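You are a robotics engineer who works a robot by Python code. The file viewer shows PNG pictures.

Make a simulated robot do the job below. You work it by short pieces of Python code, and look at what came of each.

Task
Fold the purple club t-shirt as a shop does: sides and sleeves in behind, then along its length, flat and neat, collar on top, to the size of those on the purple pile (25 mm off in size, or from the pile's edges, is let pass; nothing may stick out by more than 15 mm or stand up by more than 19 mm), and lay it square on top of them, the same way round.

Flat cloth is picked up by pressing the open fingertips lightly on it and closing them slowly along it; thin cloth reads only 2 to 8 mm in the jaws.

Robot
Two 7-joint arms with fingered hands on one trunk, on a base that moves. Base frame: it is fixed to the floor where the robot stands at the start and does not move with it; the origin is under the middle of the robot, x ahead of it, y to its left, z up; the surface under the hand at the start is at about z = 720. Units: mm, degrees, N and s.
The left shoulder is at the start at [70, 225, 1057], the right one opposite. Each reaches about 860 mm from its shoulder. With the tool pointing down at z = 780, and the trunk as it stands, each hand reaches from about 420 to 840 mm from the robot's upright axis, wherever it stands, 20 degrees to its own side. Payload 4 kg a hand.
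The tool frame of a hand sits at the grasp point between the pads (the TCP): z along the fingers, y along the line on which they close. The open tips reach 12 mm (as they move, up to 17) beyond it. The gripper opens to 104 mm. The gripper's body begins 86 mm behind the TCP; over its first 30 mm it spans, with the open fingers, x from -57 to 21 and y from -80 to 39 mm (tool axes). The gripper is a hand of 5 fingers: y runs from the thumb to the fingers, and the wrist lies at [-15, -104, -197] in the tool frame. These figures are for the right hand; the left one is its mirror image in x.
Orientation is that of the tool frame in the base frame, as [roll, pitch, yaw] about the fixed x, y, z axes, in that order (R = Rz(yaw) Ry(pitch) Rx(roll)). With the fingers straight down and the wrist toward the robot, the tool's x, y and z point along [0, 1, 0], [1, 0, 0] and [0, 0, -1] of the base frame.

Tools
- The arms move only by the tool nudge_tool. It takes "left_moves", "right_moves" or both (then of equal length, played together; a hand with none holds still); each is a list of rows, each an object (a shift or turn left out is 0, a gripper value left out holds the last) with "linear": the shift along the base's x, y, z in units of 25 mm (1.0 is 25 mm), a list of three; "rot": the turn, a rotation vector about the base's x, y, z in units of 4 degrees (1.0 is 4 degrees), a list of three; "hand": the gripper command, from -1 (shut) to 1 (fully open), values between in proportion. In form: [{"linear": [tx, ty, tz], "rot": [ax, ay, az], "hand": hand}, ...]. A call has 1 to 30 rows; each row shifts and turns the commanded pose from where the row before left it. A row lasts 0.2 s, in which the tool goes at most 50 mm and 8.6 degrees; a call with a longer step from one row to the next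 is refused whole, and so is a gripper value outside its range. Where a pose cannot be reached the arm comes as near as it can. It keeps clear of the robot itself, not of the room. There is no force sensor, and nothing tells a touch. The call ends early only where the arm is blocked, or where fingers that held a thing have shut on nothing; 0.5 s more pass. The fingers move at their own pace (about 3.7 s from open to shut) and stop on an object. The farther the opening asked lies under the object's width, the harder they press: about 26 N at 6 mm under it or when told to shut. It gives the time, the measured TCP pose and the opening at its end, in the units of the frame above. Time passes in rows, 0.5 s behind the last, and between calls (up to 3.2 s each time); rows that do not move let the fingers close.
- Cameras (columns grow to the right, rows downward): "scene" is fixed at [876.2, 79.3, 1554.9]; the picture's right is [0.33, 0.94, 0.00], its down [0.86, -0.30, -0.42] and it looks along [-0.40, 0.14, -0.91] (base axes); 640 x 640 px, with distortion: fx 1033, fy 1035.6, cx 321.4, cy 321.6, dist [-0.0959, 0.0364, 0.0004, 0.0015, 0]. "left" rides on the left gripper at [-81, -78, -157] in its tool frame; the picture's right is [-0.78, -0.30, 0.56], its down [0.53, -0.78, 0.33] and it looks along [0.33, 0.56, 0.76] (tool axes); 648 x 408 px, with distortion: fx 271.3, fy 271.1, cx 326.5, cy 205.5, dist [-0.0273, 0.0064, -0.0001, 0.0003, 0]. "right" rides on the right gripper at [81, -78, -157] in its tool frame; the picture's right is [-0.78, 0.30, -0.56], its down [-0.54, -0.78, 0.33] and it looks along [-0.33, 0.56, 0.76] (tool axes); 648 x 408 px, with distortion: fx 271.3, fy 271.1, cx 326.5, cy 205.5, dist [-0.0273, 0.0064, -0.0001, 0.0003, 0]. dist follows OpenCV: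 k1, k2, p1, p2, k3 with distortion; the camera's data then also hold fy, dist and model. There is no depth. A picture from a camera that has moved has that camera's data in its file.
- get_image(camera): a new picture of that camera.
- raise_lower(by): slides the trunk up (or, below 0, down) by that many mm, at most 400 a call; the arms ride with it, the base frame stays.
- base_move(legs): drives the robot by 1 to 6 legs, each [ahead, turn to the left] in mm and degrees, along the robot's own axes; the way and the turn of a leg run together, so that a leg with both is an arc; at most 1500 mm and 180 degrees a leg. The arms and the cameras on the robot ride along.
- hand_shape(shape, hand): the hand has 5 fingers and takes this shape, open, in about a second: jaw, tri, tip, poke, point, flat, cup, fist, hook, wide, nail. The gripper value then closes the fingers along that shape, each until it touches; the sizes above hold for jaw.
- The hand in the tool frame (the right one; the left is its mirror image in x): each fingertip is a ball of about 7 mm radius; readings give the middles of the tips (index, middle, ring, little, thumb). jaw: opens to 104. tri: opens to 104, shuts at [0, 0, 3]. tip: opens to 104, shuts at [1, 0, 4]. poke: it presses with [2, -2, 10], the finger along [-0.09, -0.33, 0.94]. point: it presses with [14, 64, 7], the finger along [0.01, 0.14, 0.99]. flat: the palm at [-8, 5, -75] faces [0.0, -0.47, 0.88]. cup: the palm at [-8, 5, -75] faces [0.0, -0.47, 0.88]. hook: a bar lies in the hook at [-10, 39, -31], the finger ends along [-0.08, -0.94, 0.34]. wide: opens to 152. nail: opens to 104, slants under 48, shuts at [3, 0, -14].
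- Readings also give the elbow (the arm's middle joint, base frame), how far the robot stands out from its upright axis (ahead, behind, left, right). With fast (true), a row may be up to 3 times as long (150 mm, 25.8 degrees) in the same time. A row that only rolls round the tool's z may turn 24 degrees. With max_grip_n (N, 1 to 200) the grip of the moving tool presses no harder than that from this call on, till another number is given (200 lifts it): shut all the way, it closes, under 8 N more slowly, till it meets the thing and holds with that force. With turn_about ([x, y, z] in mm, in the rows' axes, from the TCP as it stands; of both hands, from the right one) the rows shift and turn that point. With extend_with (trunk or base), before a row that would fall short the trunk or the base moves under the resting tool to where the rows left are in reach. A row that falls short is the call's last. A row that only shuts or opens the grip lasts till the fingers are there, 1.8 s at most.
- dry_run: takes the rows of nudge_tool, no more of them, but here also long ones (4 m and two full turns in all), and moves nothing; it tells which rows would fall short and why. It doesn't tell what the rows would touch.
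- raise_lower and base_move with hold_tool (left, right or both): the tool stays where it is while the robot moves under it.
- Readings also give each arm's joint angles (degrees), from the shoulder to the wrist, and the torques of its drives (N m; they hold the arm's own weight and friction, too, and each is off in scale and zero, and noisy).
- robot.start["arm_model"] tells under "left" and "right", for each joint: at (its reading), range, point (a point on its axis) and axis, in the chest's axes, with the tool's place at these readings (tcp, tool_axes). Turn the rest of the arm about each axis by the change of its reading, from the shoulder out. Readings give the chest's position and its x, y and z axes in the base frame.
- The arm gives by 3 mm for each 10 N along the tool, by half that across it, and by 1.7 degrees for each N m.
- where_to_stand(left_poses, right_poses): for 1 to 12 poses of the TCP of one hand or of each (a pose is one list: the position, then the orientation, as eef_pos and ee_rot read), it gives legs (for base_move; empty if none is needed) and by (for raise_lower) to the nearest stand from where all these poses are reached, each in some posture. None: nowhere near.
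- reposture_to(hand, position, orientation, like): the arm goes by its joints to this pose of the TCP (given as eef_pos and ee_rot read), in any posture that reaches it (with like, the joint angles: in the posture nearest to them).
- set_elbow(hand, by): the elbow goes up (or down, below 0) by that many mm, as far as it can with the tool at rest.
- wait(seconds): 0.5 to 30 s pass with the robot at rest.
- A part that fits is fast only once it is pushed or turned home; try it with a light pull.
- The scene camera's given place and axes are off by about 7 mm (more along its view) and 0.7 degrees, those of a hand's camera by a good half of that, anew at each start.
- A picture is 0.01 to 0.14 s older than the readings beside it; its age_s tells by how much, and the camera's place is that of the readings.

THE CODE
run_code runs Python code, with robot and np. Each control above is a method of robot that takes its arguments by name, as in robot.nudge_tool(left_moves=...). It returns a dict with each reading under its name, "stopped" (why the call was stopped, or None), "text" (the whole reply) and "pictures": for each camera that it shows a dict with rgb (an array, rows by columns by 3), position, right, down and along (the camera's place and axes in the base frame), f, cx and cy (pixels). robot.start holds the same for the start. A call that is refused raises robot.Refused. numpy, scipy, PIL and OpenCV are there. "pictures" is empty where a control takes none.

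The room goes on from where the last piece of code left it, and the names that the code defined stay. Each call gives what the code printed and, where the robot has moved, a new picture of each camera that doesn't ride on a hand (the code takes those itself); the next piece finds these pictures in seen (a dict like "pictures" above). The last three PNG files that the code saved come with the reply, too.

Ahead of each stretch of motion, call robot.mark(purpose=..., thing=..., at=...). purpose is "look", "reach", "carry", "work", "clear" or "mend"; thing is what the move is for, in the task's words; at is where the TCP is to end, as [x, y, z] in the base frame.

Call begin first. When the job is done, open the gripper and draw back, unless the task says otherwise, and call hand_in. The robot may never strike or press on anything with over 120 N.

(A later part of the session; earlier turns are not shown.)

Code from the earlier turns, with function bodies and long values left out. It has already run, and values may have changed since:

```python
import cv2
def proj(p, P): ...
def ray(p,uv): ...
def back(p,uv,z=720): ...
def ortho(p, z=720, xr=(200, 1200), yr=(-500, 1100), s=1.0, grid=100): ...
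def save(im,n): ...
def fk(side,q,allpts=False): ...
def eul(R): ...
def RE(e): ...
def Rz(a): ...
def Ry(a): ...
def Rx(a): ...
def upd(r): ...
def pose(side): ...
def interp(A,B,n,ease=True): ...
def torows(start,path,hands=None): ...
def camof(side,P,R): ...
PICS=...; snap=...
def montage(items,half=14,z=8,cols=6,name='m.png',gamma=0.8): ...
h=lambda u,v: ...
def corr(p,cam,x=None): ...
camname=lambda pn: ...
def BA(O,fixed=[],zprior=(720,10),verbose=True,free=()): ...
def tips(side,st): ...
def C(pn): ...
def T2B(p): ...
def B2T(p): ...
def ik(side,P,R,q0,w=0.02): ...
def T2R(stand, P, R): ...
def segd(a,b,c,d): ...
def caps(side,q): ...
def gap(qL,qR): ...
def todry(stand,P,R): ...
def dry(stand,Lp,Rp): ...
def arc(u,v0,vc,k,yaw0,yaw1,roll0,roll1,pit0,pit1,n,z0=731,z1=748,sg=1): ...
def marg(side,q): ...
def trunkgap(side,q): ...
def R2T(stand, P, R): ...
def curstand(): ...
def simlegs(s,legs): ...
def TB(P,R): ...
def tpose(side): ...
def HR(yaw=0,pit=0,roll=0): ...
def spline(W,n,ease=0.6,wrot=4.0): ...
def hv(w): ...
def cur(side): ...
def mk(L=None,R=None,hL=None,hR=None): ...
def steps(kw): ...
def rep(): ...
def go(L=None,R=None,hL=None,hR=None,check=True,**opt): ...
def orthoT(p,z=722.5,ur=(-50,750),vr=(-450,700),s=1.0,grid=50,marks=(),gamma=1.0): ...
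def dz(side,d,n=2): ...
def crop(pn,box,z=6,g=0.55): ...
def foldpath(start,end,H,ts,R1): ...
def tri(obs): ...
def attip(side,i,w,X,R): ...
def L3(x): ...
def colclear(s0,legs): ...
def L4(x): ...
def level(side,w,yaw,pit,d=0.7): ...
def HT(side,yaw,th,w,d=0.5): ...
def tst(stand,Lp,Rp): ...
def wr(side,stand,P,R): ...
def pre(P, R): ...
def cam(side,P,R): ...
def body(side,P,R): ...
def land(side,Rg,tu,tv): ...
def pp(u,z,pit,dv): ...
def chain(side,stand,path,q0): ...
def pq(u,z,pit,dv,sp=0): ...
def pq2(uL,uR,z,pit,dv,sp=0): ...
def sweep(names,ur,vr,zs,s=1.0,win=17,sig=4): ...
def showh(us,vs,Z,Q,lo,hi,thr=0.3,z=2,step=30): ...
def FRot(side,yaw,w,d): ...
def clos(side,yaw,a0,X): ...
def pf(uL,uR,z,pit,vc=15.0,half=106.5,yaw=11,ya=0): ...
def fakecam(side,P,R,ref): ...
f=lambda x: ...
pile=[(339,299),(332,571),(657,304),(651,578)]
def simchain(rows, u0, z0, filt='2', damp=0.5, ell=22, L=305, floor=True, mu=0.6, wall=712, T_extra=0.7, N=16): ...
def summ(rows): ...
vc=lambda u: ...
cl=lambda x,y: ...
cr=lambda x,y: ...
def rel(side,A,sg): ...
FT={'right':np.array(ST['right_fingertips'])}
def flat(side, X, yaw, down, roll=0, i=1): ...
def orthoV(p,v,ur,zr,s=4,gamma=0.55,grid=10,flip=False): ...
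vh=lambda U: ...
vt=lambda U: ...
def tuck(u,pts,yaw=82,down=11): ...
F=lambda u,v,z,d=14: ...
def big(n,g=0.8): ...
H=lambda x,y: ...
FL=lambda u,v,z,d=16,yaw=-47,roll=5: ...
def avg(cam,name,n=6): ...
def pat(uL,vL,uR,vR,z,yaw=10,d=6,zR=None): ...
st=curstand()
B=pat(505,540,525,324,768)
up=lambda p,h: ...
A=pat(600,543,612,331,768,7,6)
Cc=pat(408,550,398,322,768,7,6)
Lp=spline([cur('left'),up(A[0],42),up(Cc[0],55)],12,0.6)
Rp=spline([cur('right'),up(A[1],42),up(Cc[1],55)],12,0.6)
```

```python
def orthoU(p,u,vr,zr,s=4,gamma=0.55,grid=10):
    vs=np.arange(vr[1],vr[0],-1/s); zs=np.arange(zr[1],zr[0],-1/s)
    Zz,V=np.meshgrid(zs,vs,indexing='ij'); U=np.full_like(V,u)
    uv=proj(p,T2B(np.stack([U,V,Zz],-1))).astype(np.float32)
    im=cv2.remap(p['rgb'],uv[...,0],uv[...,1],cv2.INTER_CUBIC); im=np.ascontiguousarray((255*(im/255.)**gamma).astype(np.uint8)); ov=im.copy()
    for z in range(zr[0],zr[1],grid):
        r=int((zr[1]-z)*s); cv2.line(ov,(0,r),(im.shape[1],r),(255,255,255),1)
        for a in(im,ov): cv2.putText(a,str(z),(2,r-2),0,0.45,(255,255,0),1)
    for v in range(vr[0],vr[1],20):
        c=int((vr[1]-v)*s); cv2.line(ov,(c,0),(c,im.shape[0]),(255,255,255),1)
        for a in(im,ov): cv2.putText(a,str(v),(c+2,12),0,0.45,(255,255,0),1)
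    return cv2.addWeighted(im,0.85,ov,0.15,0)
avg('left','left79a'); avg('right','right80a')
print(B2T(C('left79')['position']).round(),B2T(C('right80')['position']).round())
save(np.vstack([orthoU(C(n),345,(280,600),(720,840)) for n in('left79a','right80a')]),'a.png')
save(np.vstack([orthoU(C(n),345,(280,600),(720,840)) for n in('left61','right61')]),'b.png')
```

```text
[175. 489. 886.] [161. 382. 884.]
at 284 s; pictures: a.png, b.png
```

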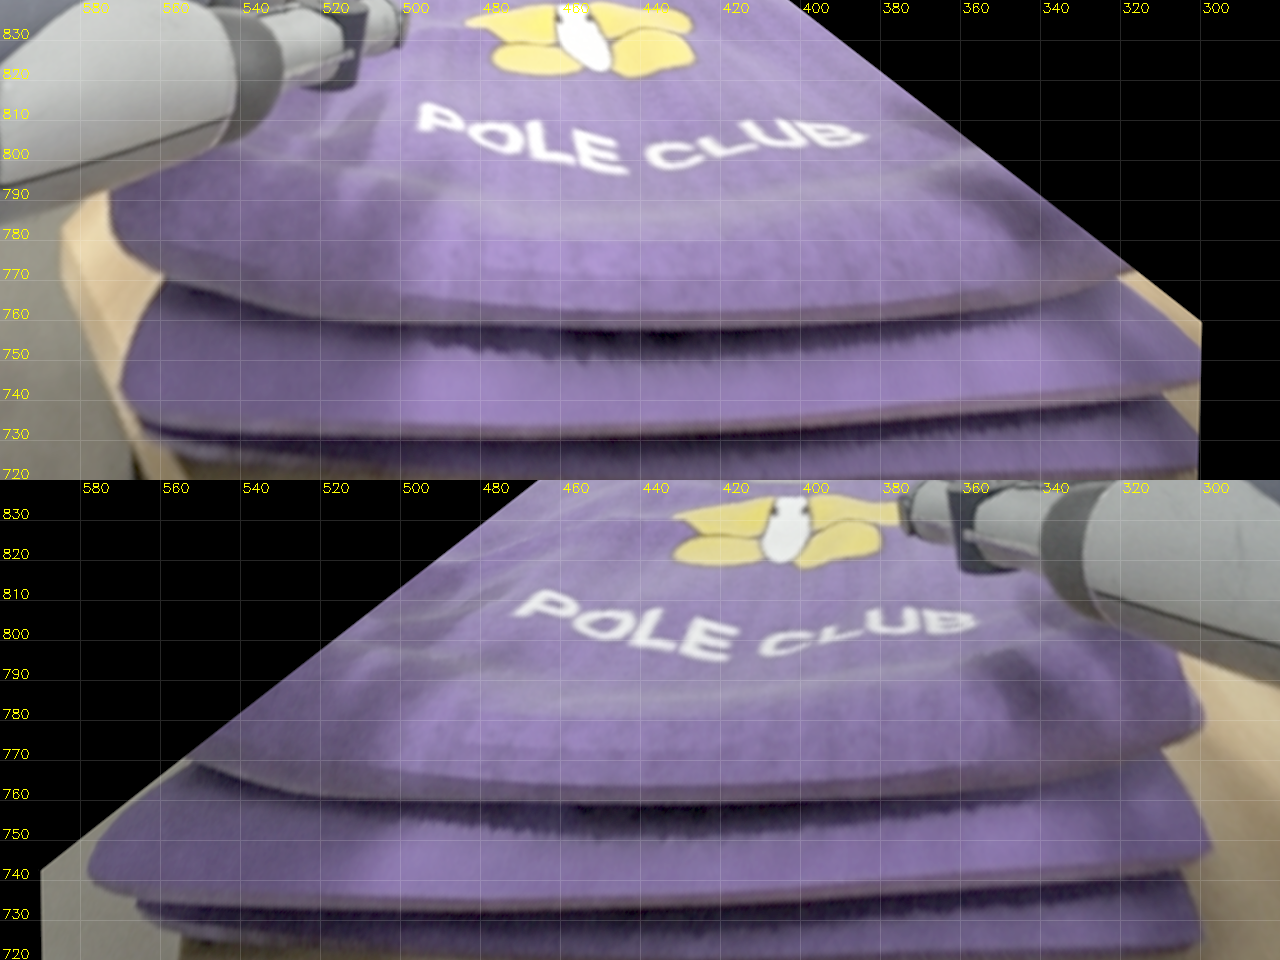

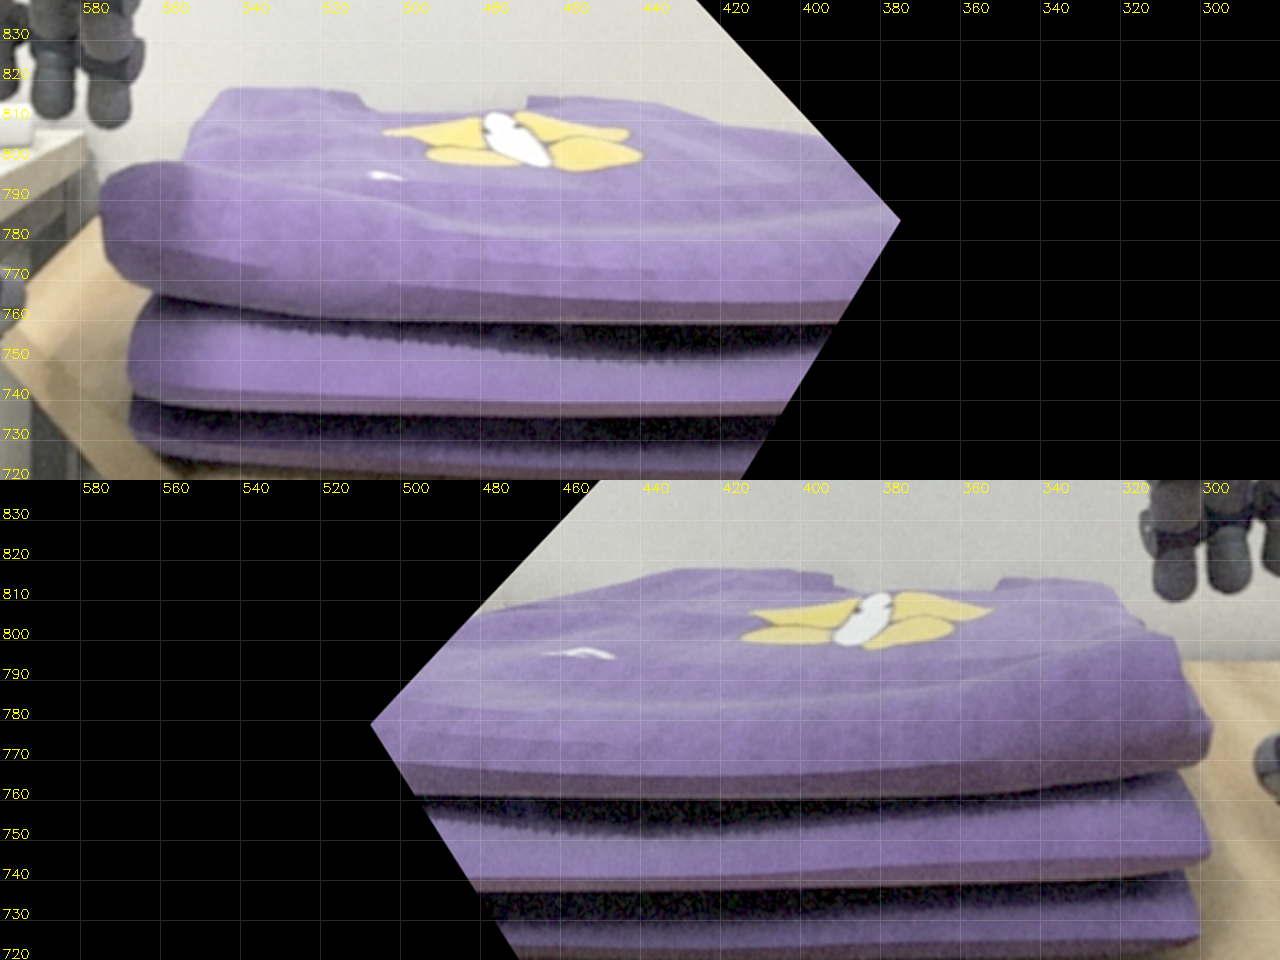

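```python
Cc=pat(400,553,392,320,768,7,6)
Lp=spline([cur('left'),up(Cc[0],25),Cc[0]],7,0.7); Rp=spline([cur('right'),up(Cc[1],25),Cc[1]],7,0.7)
Lp+=[Lp[-1]]*2; Rp+=[Rp[-1]]*2
r=go(Lp,Rp)
snap('left','left80'); snap('right','right81')
```

```text
{'left_moves': (np.float64(10.9), np.float64(0.0), 9), 'right_moves': (np.float64(10.9), np.float64(0.0), 9)}
left [308.2 554.1 715.4] err [-0.7 -0.   2.1] [-0.2 -0.5 -0.1] w 96.0 q [28.1, 58.0, -61.4, 125.7, -1.2, -47.8, 65.6] tq [5.49, 6.68, 3.07, 3.61, -0.42, 0.26, 0.0] elb [-71. 815. 894.]
   tips [[385.6, 532.3, 776.6], [400.5, 554.4, 774.7], [394.0, 576.3, 777.4], [370.3, 601.8, 777.5], [336.7, 510.3, 781.3]]
right [299.5 319.3 714.9] err [-1.4  0.4  1.6] [-0.  -0.5  0.3] w 0.0 q [55.0, 29.9, -101.1, 127.7, -9.5, -102.4, 100.3] tq [10.4, 0.56, 3.99, 3.45, -0.49, -0.02, 0.01] elb [239.  -8. 884.]
   tips [[378.2, 341.6, 774.7], [391.5, 321.0, 775.4], [384.0, 296.9, 773.2], [362.8, 271.9, 778.6], [328.7, 363.1, 781.0]]
t 286.6 stand [-134.   298.7   11.2 1056.8] stopped None
at 287 s; pictures: scene, left.png, right.png
```

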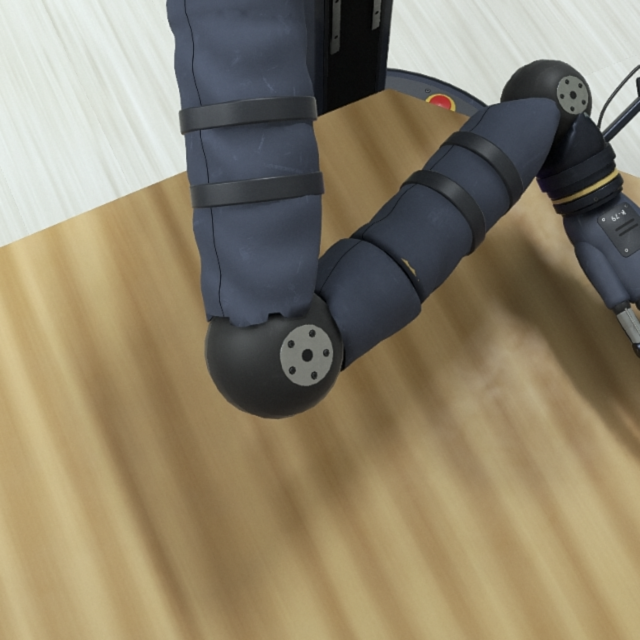

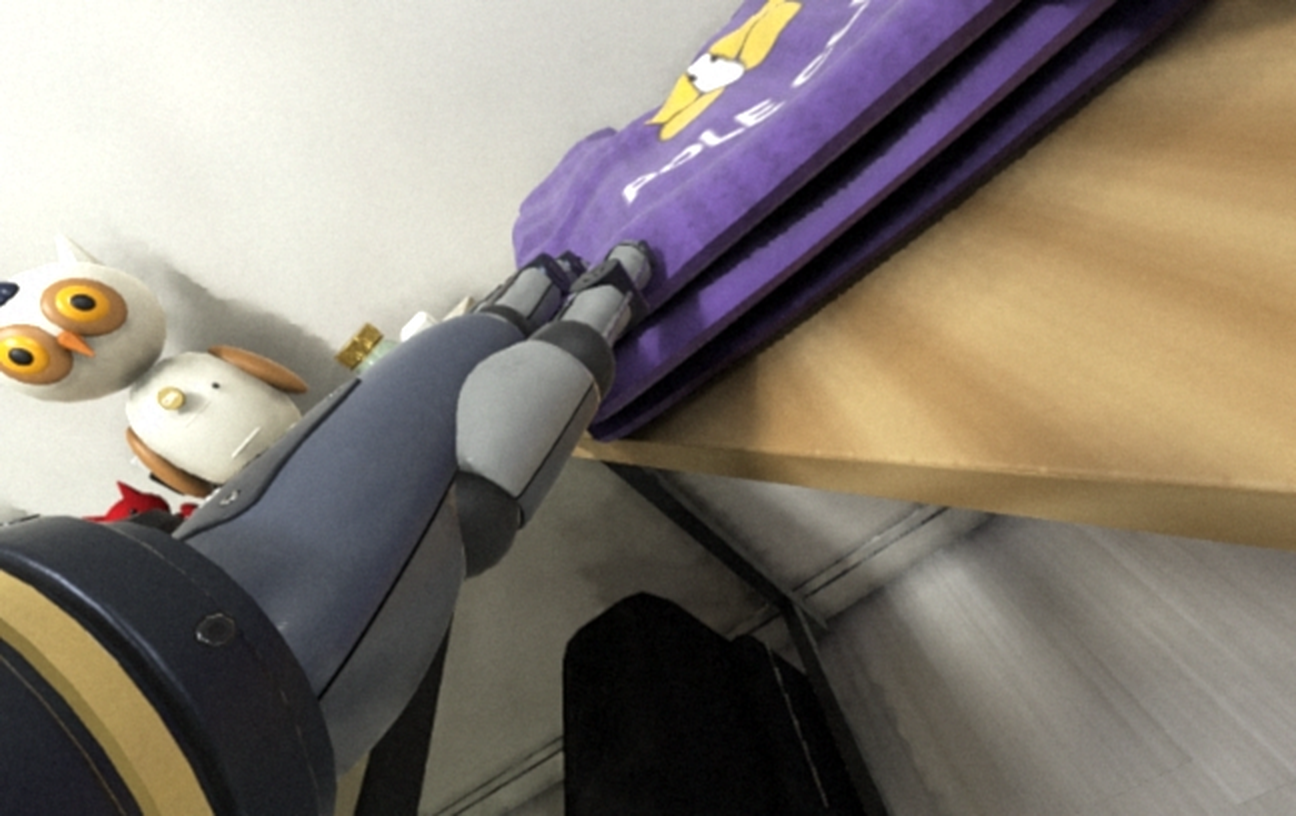

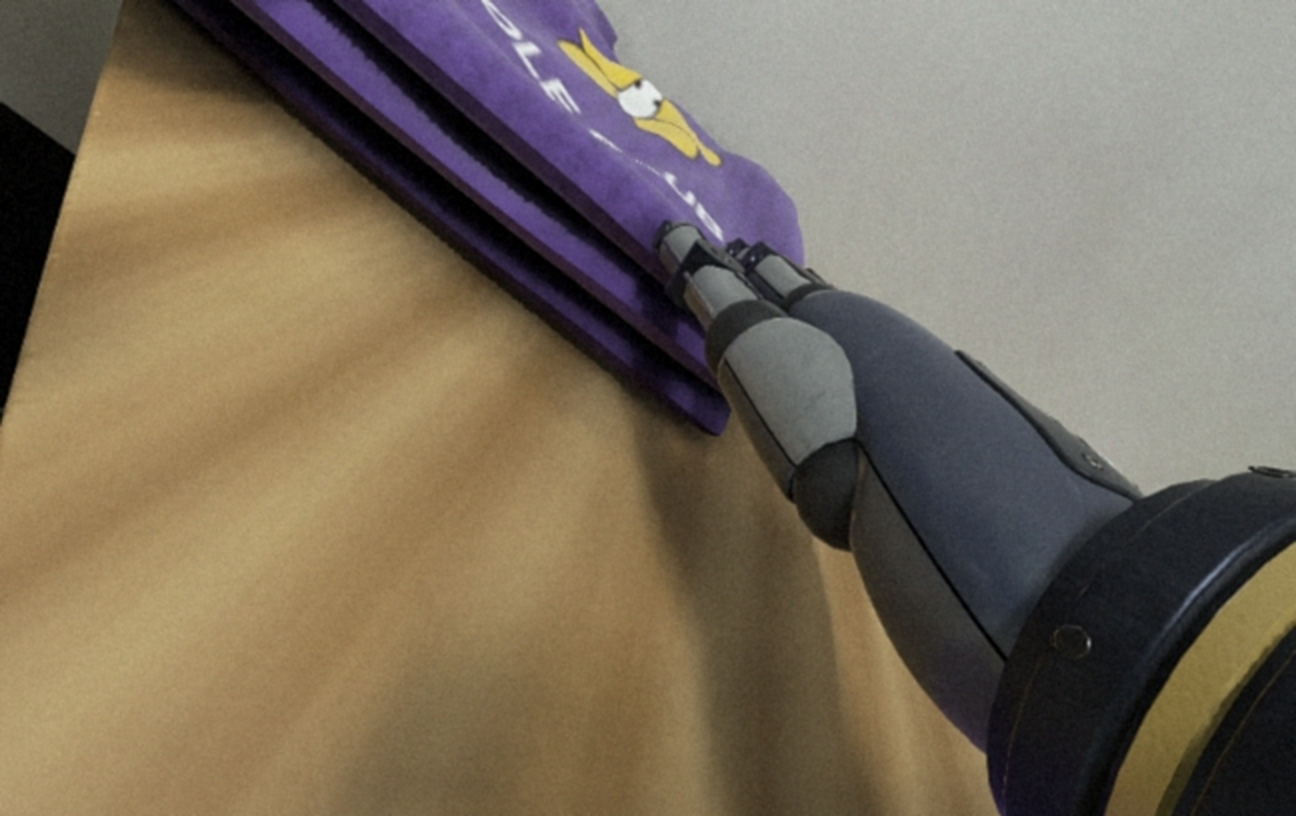

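```python
Hh=pat(408,550,398,322,823,7,6)
Lp=spline([cur('left'),up(Cc[0],30),Hh[0]],6,0.6); Rp=spline([cur('right'),up(Cc[1],30),Hh[1]],6,0.6)
robot.mark(purpose='clear',thing='purple club t-shirt',at=T2B(Hh[1][0]).round().tolist())
r=go(Lp,Rp)
avg('left','left81'); avg('right','right82')
save(np.vstack([orthoU(C(n),345,(280,600),(720,840)) for n in('left81','right82')]),'a.png')
save(np.hstack([big('left81'),]),'b.png'); save(big('right82'),'c.png')
```

```text
{'left_moves': (np.float64(12.1), np.float64(0.0), 6), 'right_moves': (np.float64(12.0), np.float64(0.0), 6)}
left [316.5 550.9 769.8] err [-0.4 -0.2  1.5] [-0.1 -0.1 -0.1] w 0.0 q [35.2, 58.8, -59.5, 130.6, 9.9, -54.1, 60.8] tq [7.44, 5.44, 4.59, 3.84, -0.86, 0.52, 0.07] elb [-54. 822. 911.]
   tips [[394.8, 529.3, 829.2], [407.3, 550.9, 827.9], [402.7, 573.0, 831.2], [379.0, 598.6, 831.5], [345.4, 507.0, 835.4]]
right [306.2 321.5 769.1] err [-0.7  0.6  0.8] [-0.1 -0.1  0.3] w 96.0 q [59.5, 29.7, -95.2, 132.9, -1.8, -106.8, 96.1] tq [12.14, -0.4, 5.21, 2.73, -1.17, -0.08, 0.09] elb [253.  -3. 905.]
   tips [[383.8, 343.3, 828.0], [397.0, 322.0, 822.1], [390.0, 299.5, 823.8], [370.0, 274.0, 832.4], [335.9, 365.3, 834.9]]
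t 288.3 stand [-134.   298.7   11.2 1057.2] stopped None
at 288 s; pictures: scene, a.png, b.png, c.png
```

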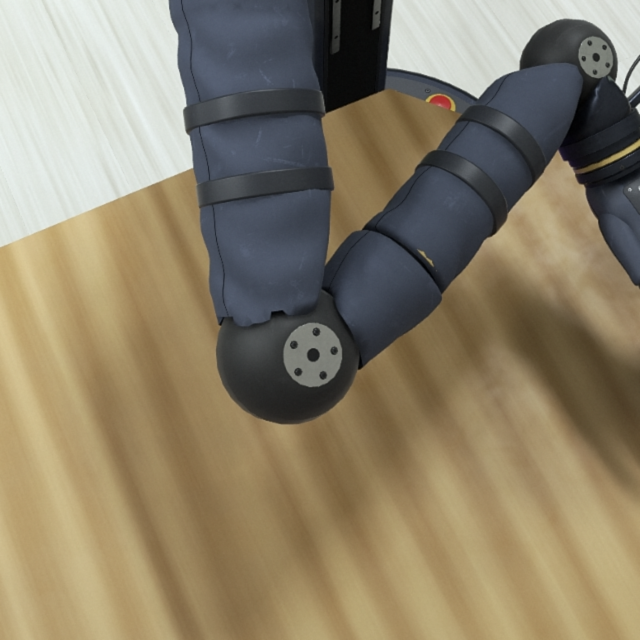

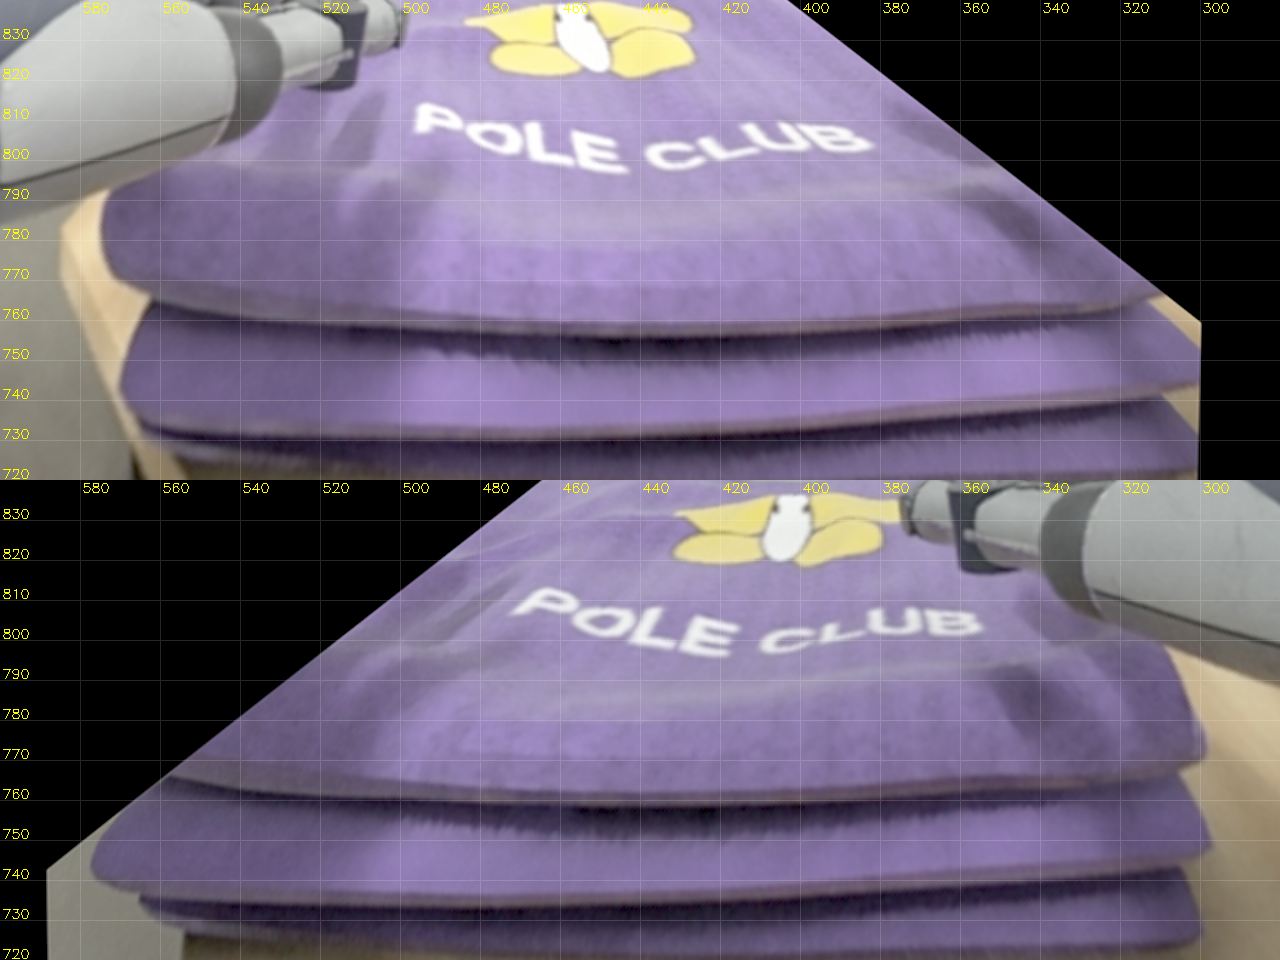

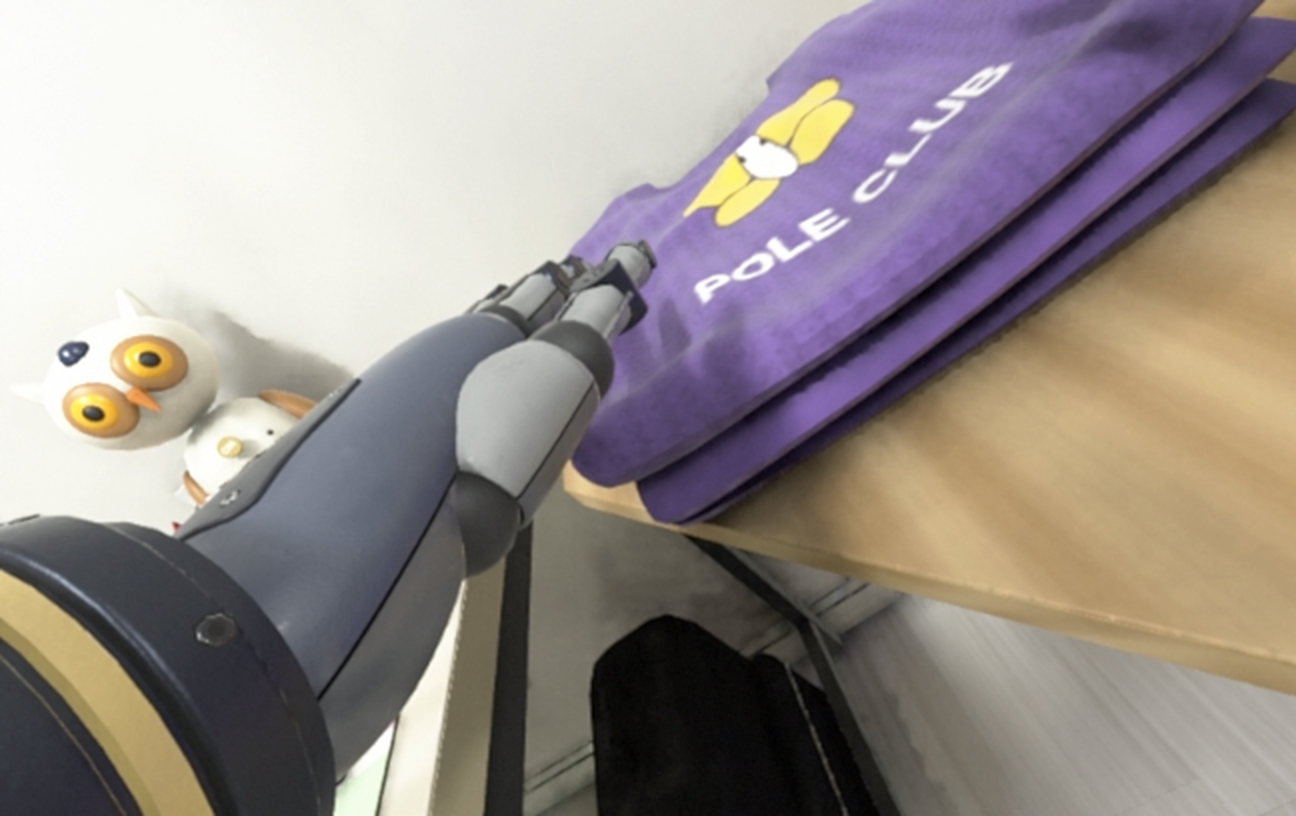

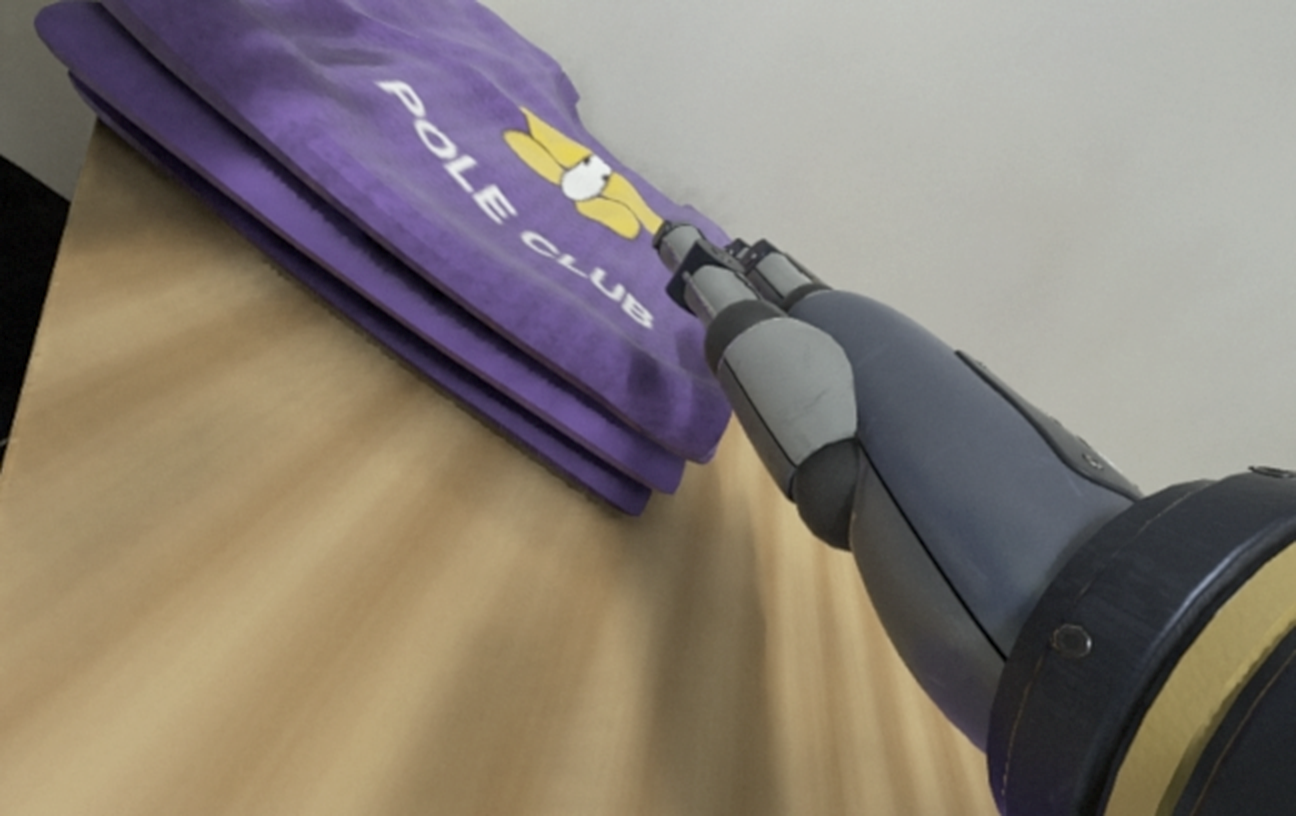

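```python
eL,eR=pf(400,400,905,12,439,135,8,1)
Lp=spline([cur('left'),eL],10,0.7); Rp=spline([cur('right'),eR],10,0.7)
print(min(np.linalg.norm(body('left',*a)-body('right',*b)) for a,b in zip(Lp,Rp)))
robot.mark(purpose='clear',thing='purple club t-shirt',at=T2B(eR[0]).round().tolist())
r=go(Lp,Rp)
avg('left','left82'); avg('right','right83')
save(big('left82'),'b.png'); save(big('right83'),'c.png')
us,vs,Z,Q=sweep(['left82','right83'],(320,680),(280,600),np.arange(760,815,1.0))
save(showh(us,vs,Z,Q,770,805,0.3,3,20),'a.png')
```

```text
92.30532106216818
{'left_moves': (np.float64(22.2), np.float64(1.4), 10), 'right_moves': (np.float64(23.1), np.float64(1.4), 10)}
left [397.1 573.7 906.2] err [-0.5 -0.2  1.2] [-0.3  0.1 -0.2] w 0.0 q [66.0, 49.3, -56.2, 115.0, 49.8, -72.7, 39.9] tq [11.7, 2.95, 5.47, 1.07, -0.8, 0.83, 0.08] elb [ 48. 808. 975.]
   tips [[484.5, 550.0, 950.0], [496.6, 571.8, 947.6], [492.7, 593.7, 952.6], [469.4, 619.0, 958.2], [437.0, 527.2, 963.7]]
right [401.4 304.6 905.5] err [-1.   0.6  0.5] [ 0.1 -0.   0. ] w 96.0 q [76.8, 35.3, -71.6, 123.1, 36.9, -99.3, 76.4] tq [15.02, 1.13, 6.47, 0.78, -1.08, 0.28, 0.06] elb [ 278.  -27. 1000.]
   tips [[487.2, 331.2, 949.0], [499.8, 309.8, 942.0], [493.9, 287.3, 945.9], [476.4, 261.9, 959.1], [440.6, 352.4, 963.0]]
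t 290.7 stand [-134.   298.7   11.2 1057.4] stopped None
at 291 s; pictures: scene, b.png, c.png, a.png
```

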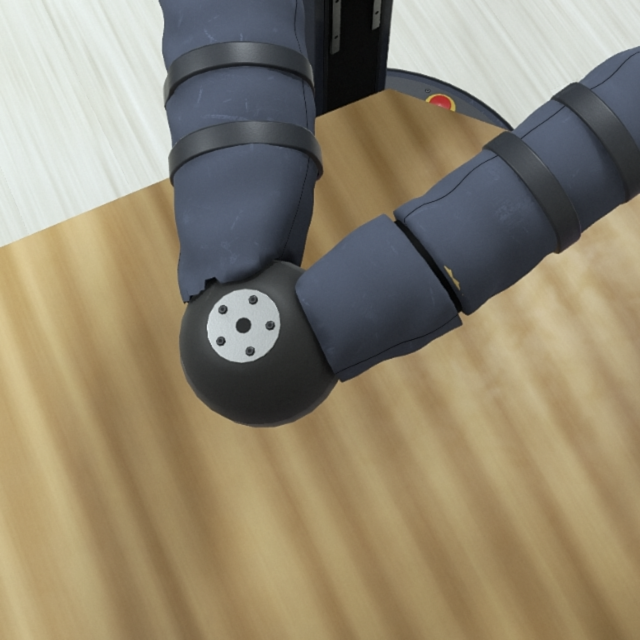

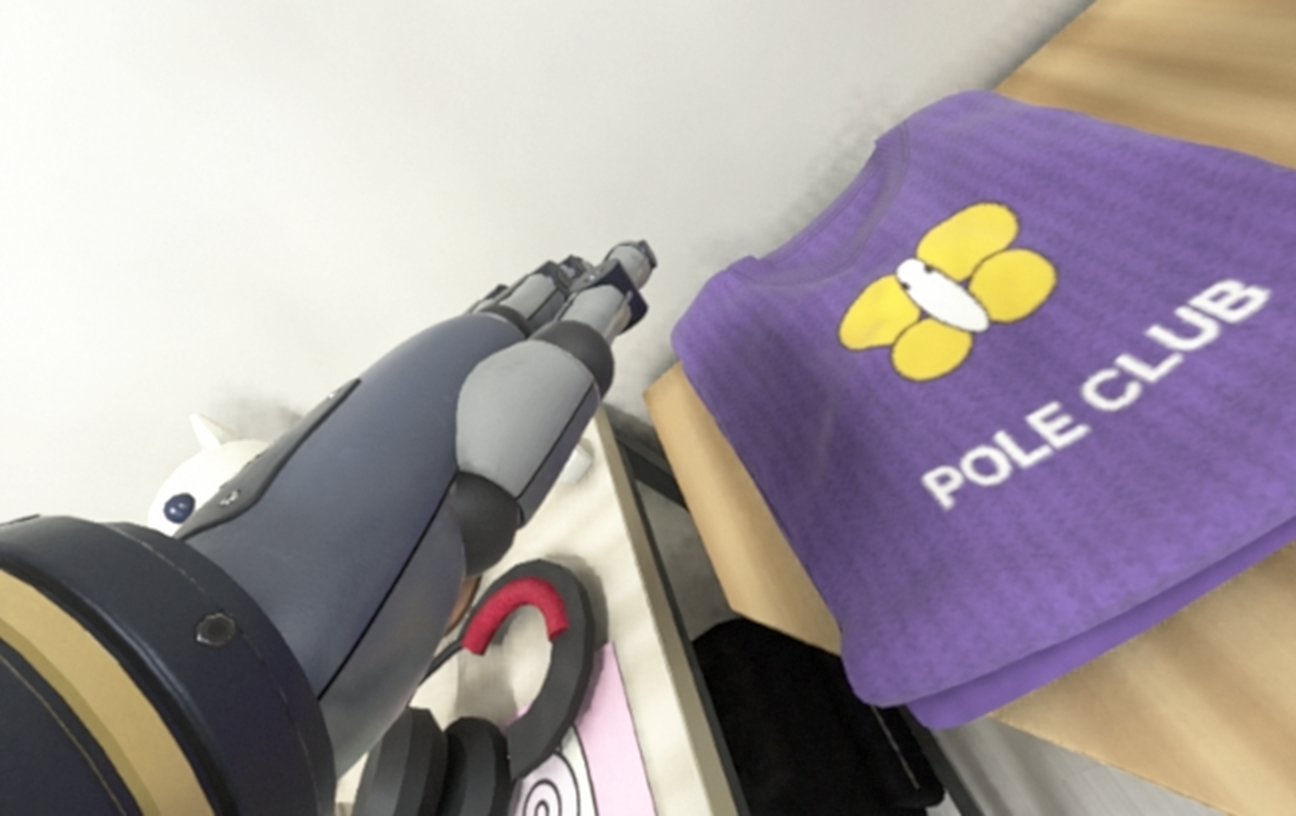

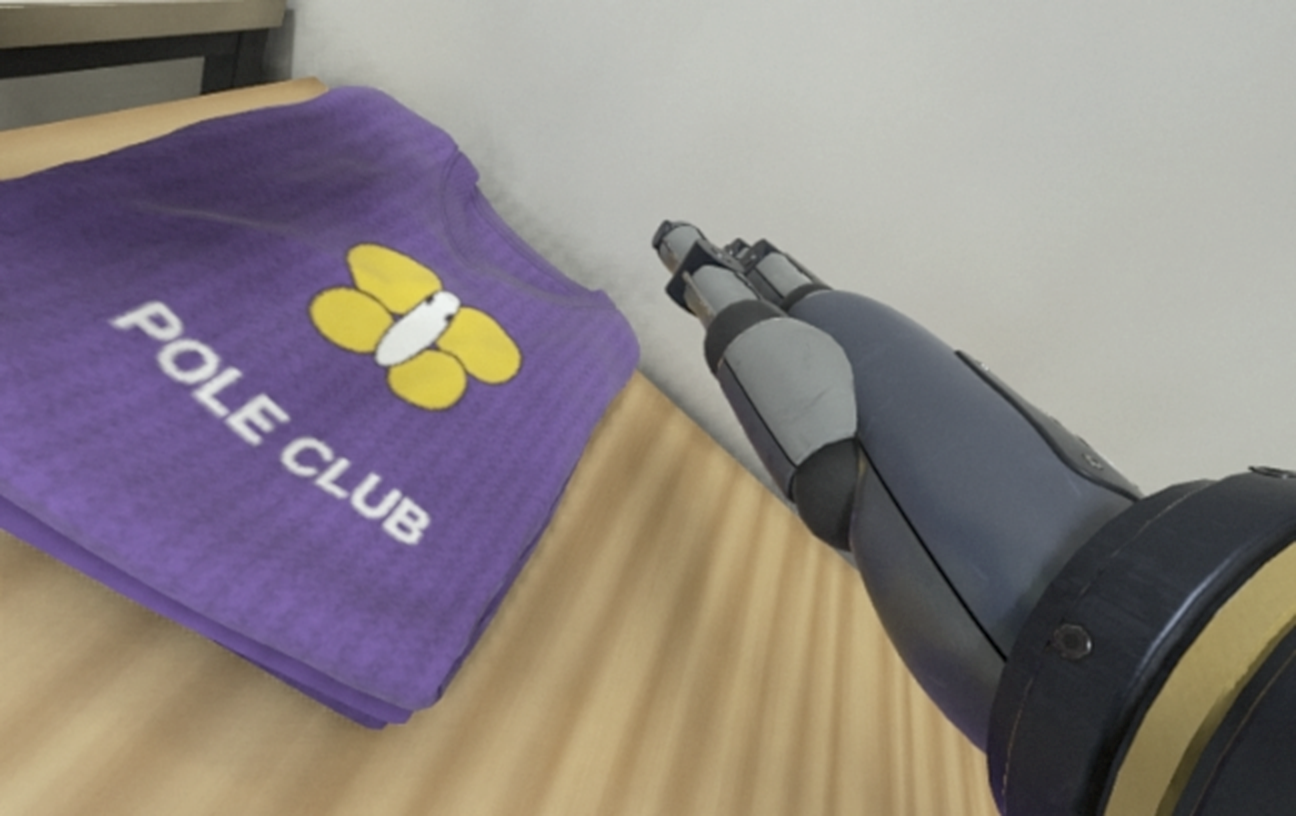

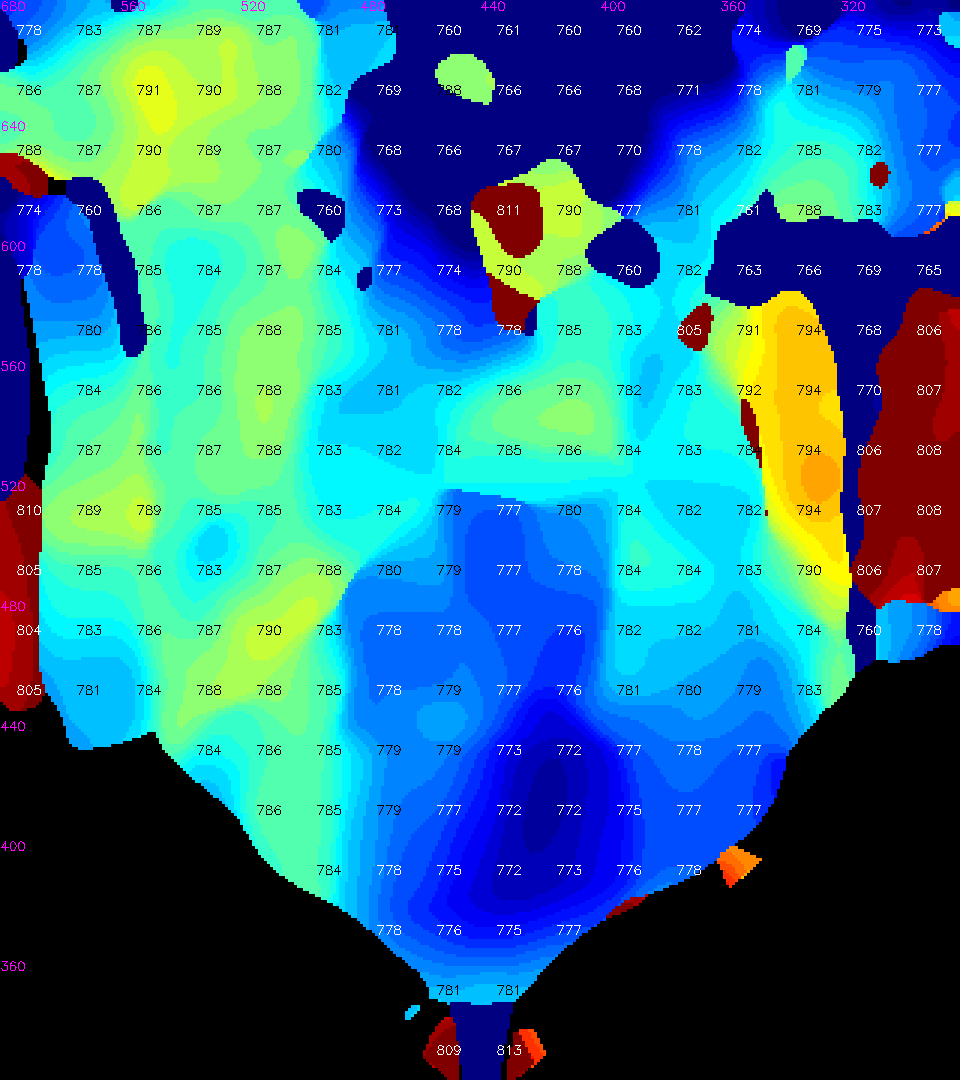

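```python
def purple(n):
    im=cv2.GaussianBlur(PICS[n]['rgb'],(0,0),0.8).astype(float); r,g,b=im[...,0],im[...,1],im[...,2]
    m=((b>1.3*g)&(r>1.08*g)).astype(np.uint8)
    # fill logo holes
    from scipy.ndimage import binary_fill_holes,label
    m=binary_fill_holes(m); l,k=label(m); m=l==(np.bincount(l.ravel())[1:].argmax()+1)
    return m.astype(np.float32)
def sweep2(names,ur,vr,zs,s=1.0,win=15,sig=4,pairs=None):
    cams=[C(n) for n in names]; M=[cv2.erode(purple(n),np.ones((3,3))) for n in names]
    us=np.arange(ur[1],ur[0],-1/s); vs=np.arange(vr[1],vr[0],-1/s); U,V=np.meshgrid(us,vs,indexing='ij')
    G=[np.log(cv2.GaussianBlur(c['rgb'].astype(np.float32).mean(2),(0,0),0.5)+5) for c in cams]
    vol=[]; bl=lambda a:cv2.GaussianBlur(a,(0,0),win*s/2.5)
    for z in zs:
        ims=[];ms=[]
        for c,g,mm in zip(cams,G,M):
            uv=proj(c,T2B(np.stack([U,V,np.full_like(U,z)],-1))).astype(np.float32)
            im=cv2.remap(g,uv[...,0],uv[...,1],cv2.INTER_LINEAR); m=(cv2.remap(mm,uv[...,0],uv[...,1],cv2.INTER_LINEAR)>0.99).astype(np.float32)
            gb=lambda a,sg:cv2.GaussianBlur(a*m,(0,0),sg*s)/(cv2.GaussianBlur(m,(0,0),sg*s)+1e-6)
            d=(gb(im,1.0)-gb(im,sig))*m; d=d/np.sqrt(gb(d*d,4)+1e-5)
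            ims.append(d); ms.append(m)
        sc=np.zeros(U.shape,np.float32); n=np.zeros(U.shape,np.float32)
        for i,j in (pairs or [(i,j) for i in range(len(ims)) for j in range(i)]):
            m=ms[i]*ms[j]; w=bl(m)*m
            sc+=w*bl(ims[i]*ims[j]*m)/np.sqrt(bl(ims[i]**2*m)*bl(ims[j]**2*m)+1e-8); n+=w
        vol.append(sc/(n+0.3))
    vol=np.array(vol); k=vol.argmax(0); return us,vs,np.array(zs)[k],vol.max(0)
us,vs,Z,Q=sweep2(['left82','right83','left81','right82'],(320,680),(280,600),np.arange(760,812,1.0))
save(showh(us,vs,Z,Q,770,805,0.25,3,20),'a.png')
m=Q>0.35; print(np.percentile(Z[m],[5,25,50,75,90,95,99]))
save(np.hstack([orthoT(C('left82'),780,(300,700),(260,620),2,gamma=0.8,grid=20,marks=pile),orthoT(C('right83'),780,(300,700),(260,620),2,gamma=0.8,grid=20,marks=pile)]),'b.png')
```

```text
[763. 775. 781. 786. 790. 794. 809.]
at 291 s; pictures: a.png, b.png
```

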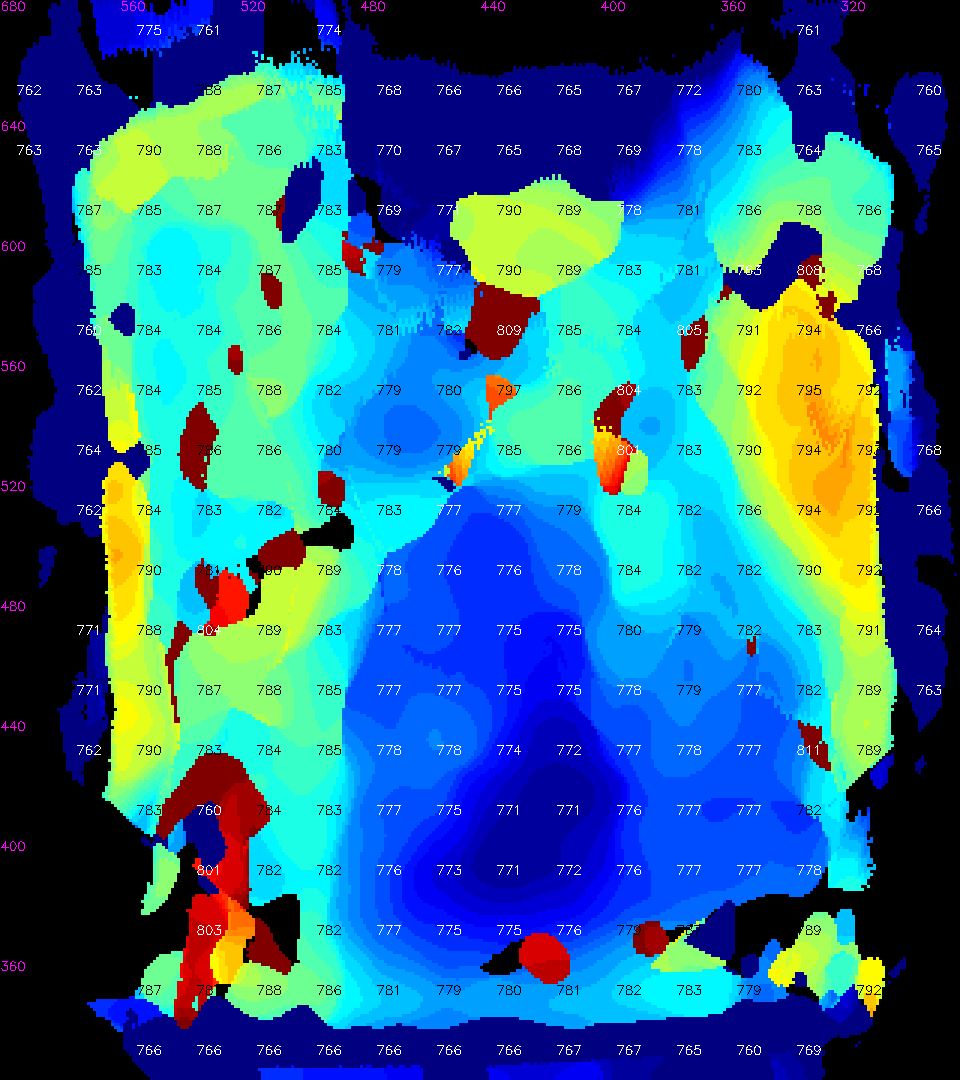

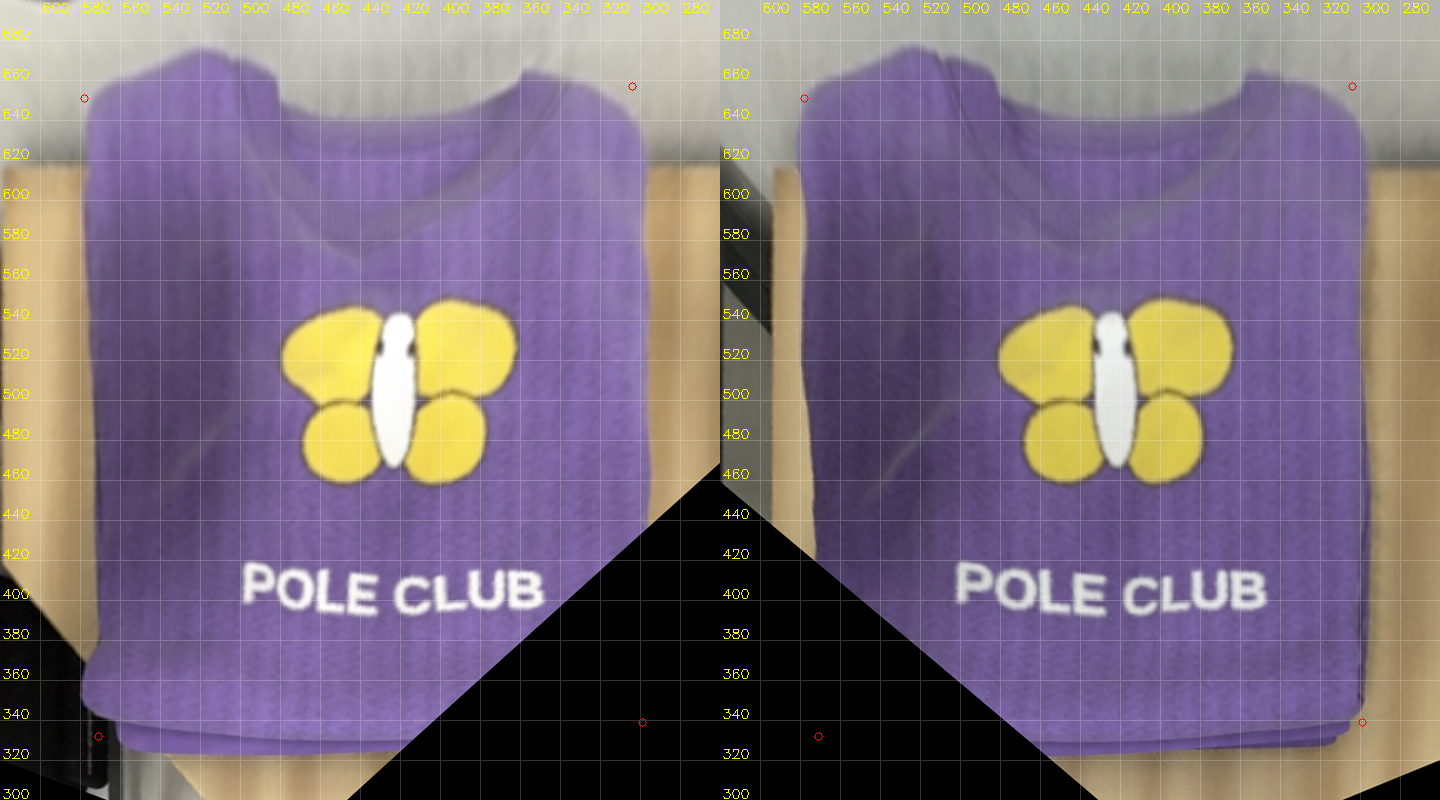

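```python
SL=lambda v,z: flat('left',[500,v,z],-18,10); SR=lambda v,z: flat('right',[558,v,z],18,10)
Lp=spline([cur('left'),SL(516,820),SL(518,790)],11,0.5)+spline([SL(518,790),SL(520,777),SL(524,773),SL(531,771)],8,0.2)
Rp=spline([cur('right'),SR(357,820),SR(355,792)],11,0.5)+spline([SR(355,792),SR(352,778),SR(347,774),SR(338,772)],8,0.2)
print(min(np.linalg.norm(body('left',*a)-body('right',*b)) for a,b in zip(Lp,Rp)))
robot.mark(purpose='work',thing='purple club t-shirt (smooth the top outward)',at=T2B(Rp[-1][0]).round().tolist())
r=go(Lp,Rp)
snap('left','left83'); snap('right','right84')
```

```text
105.74773022302664
{'left_moves': (np.float64(19.6), np.float64(1.8), 19), 'right_moves': (np.float64(20.9), np.float64(1.6), 19)}
left [407.1 550.6 724.4] err [-0.3  0.   1.6] [ 0.  -0.5 -0.2] w 0.0 q [44.6, 48.4, -63.3, 105.0, 32.0, -37.9, 34.7] tq [9.27, 5.54, 5.07, 2.78, -0.45, 0.3, 0.21] elb [  6. 795. 898.]
   tips [[483.1, 512.9, 778.6], [500.5, 530.1, 777.2], [497.6, 553.5, 779.3], [481.1, 583.9, 782.8], [430.8, 500.4, 787.5]]
right [463.7 319.5 725.1] err [-1.7  1.1  1.3] [-0.2 -0.3  0.4] w 96.0 q [59.0, 37.3, -83.6, 105.7, 9.3, -63.6, 77.2] tq [14.29, 3.02, 5.97, 2.18, -0.6, -0.18, 0.13] elb [243. -44. 918.]
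   tips [[539.2, 357.3, 778.4], [557.5, 341.5, 777.9], [556.5, 315.3, 782.6], [539.3, 286.7, 784.5], [488.5, 369.8, 788.3]]
t 295.0 stand [-134.   298.7   11.2 1057.5] stopped None
at 296 s; pictures: scene, left.png, right.png
```

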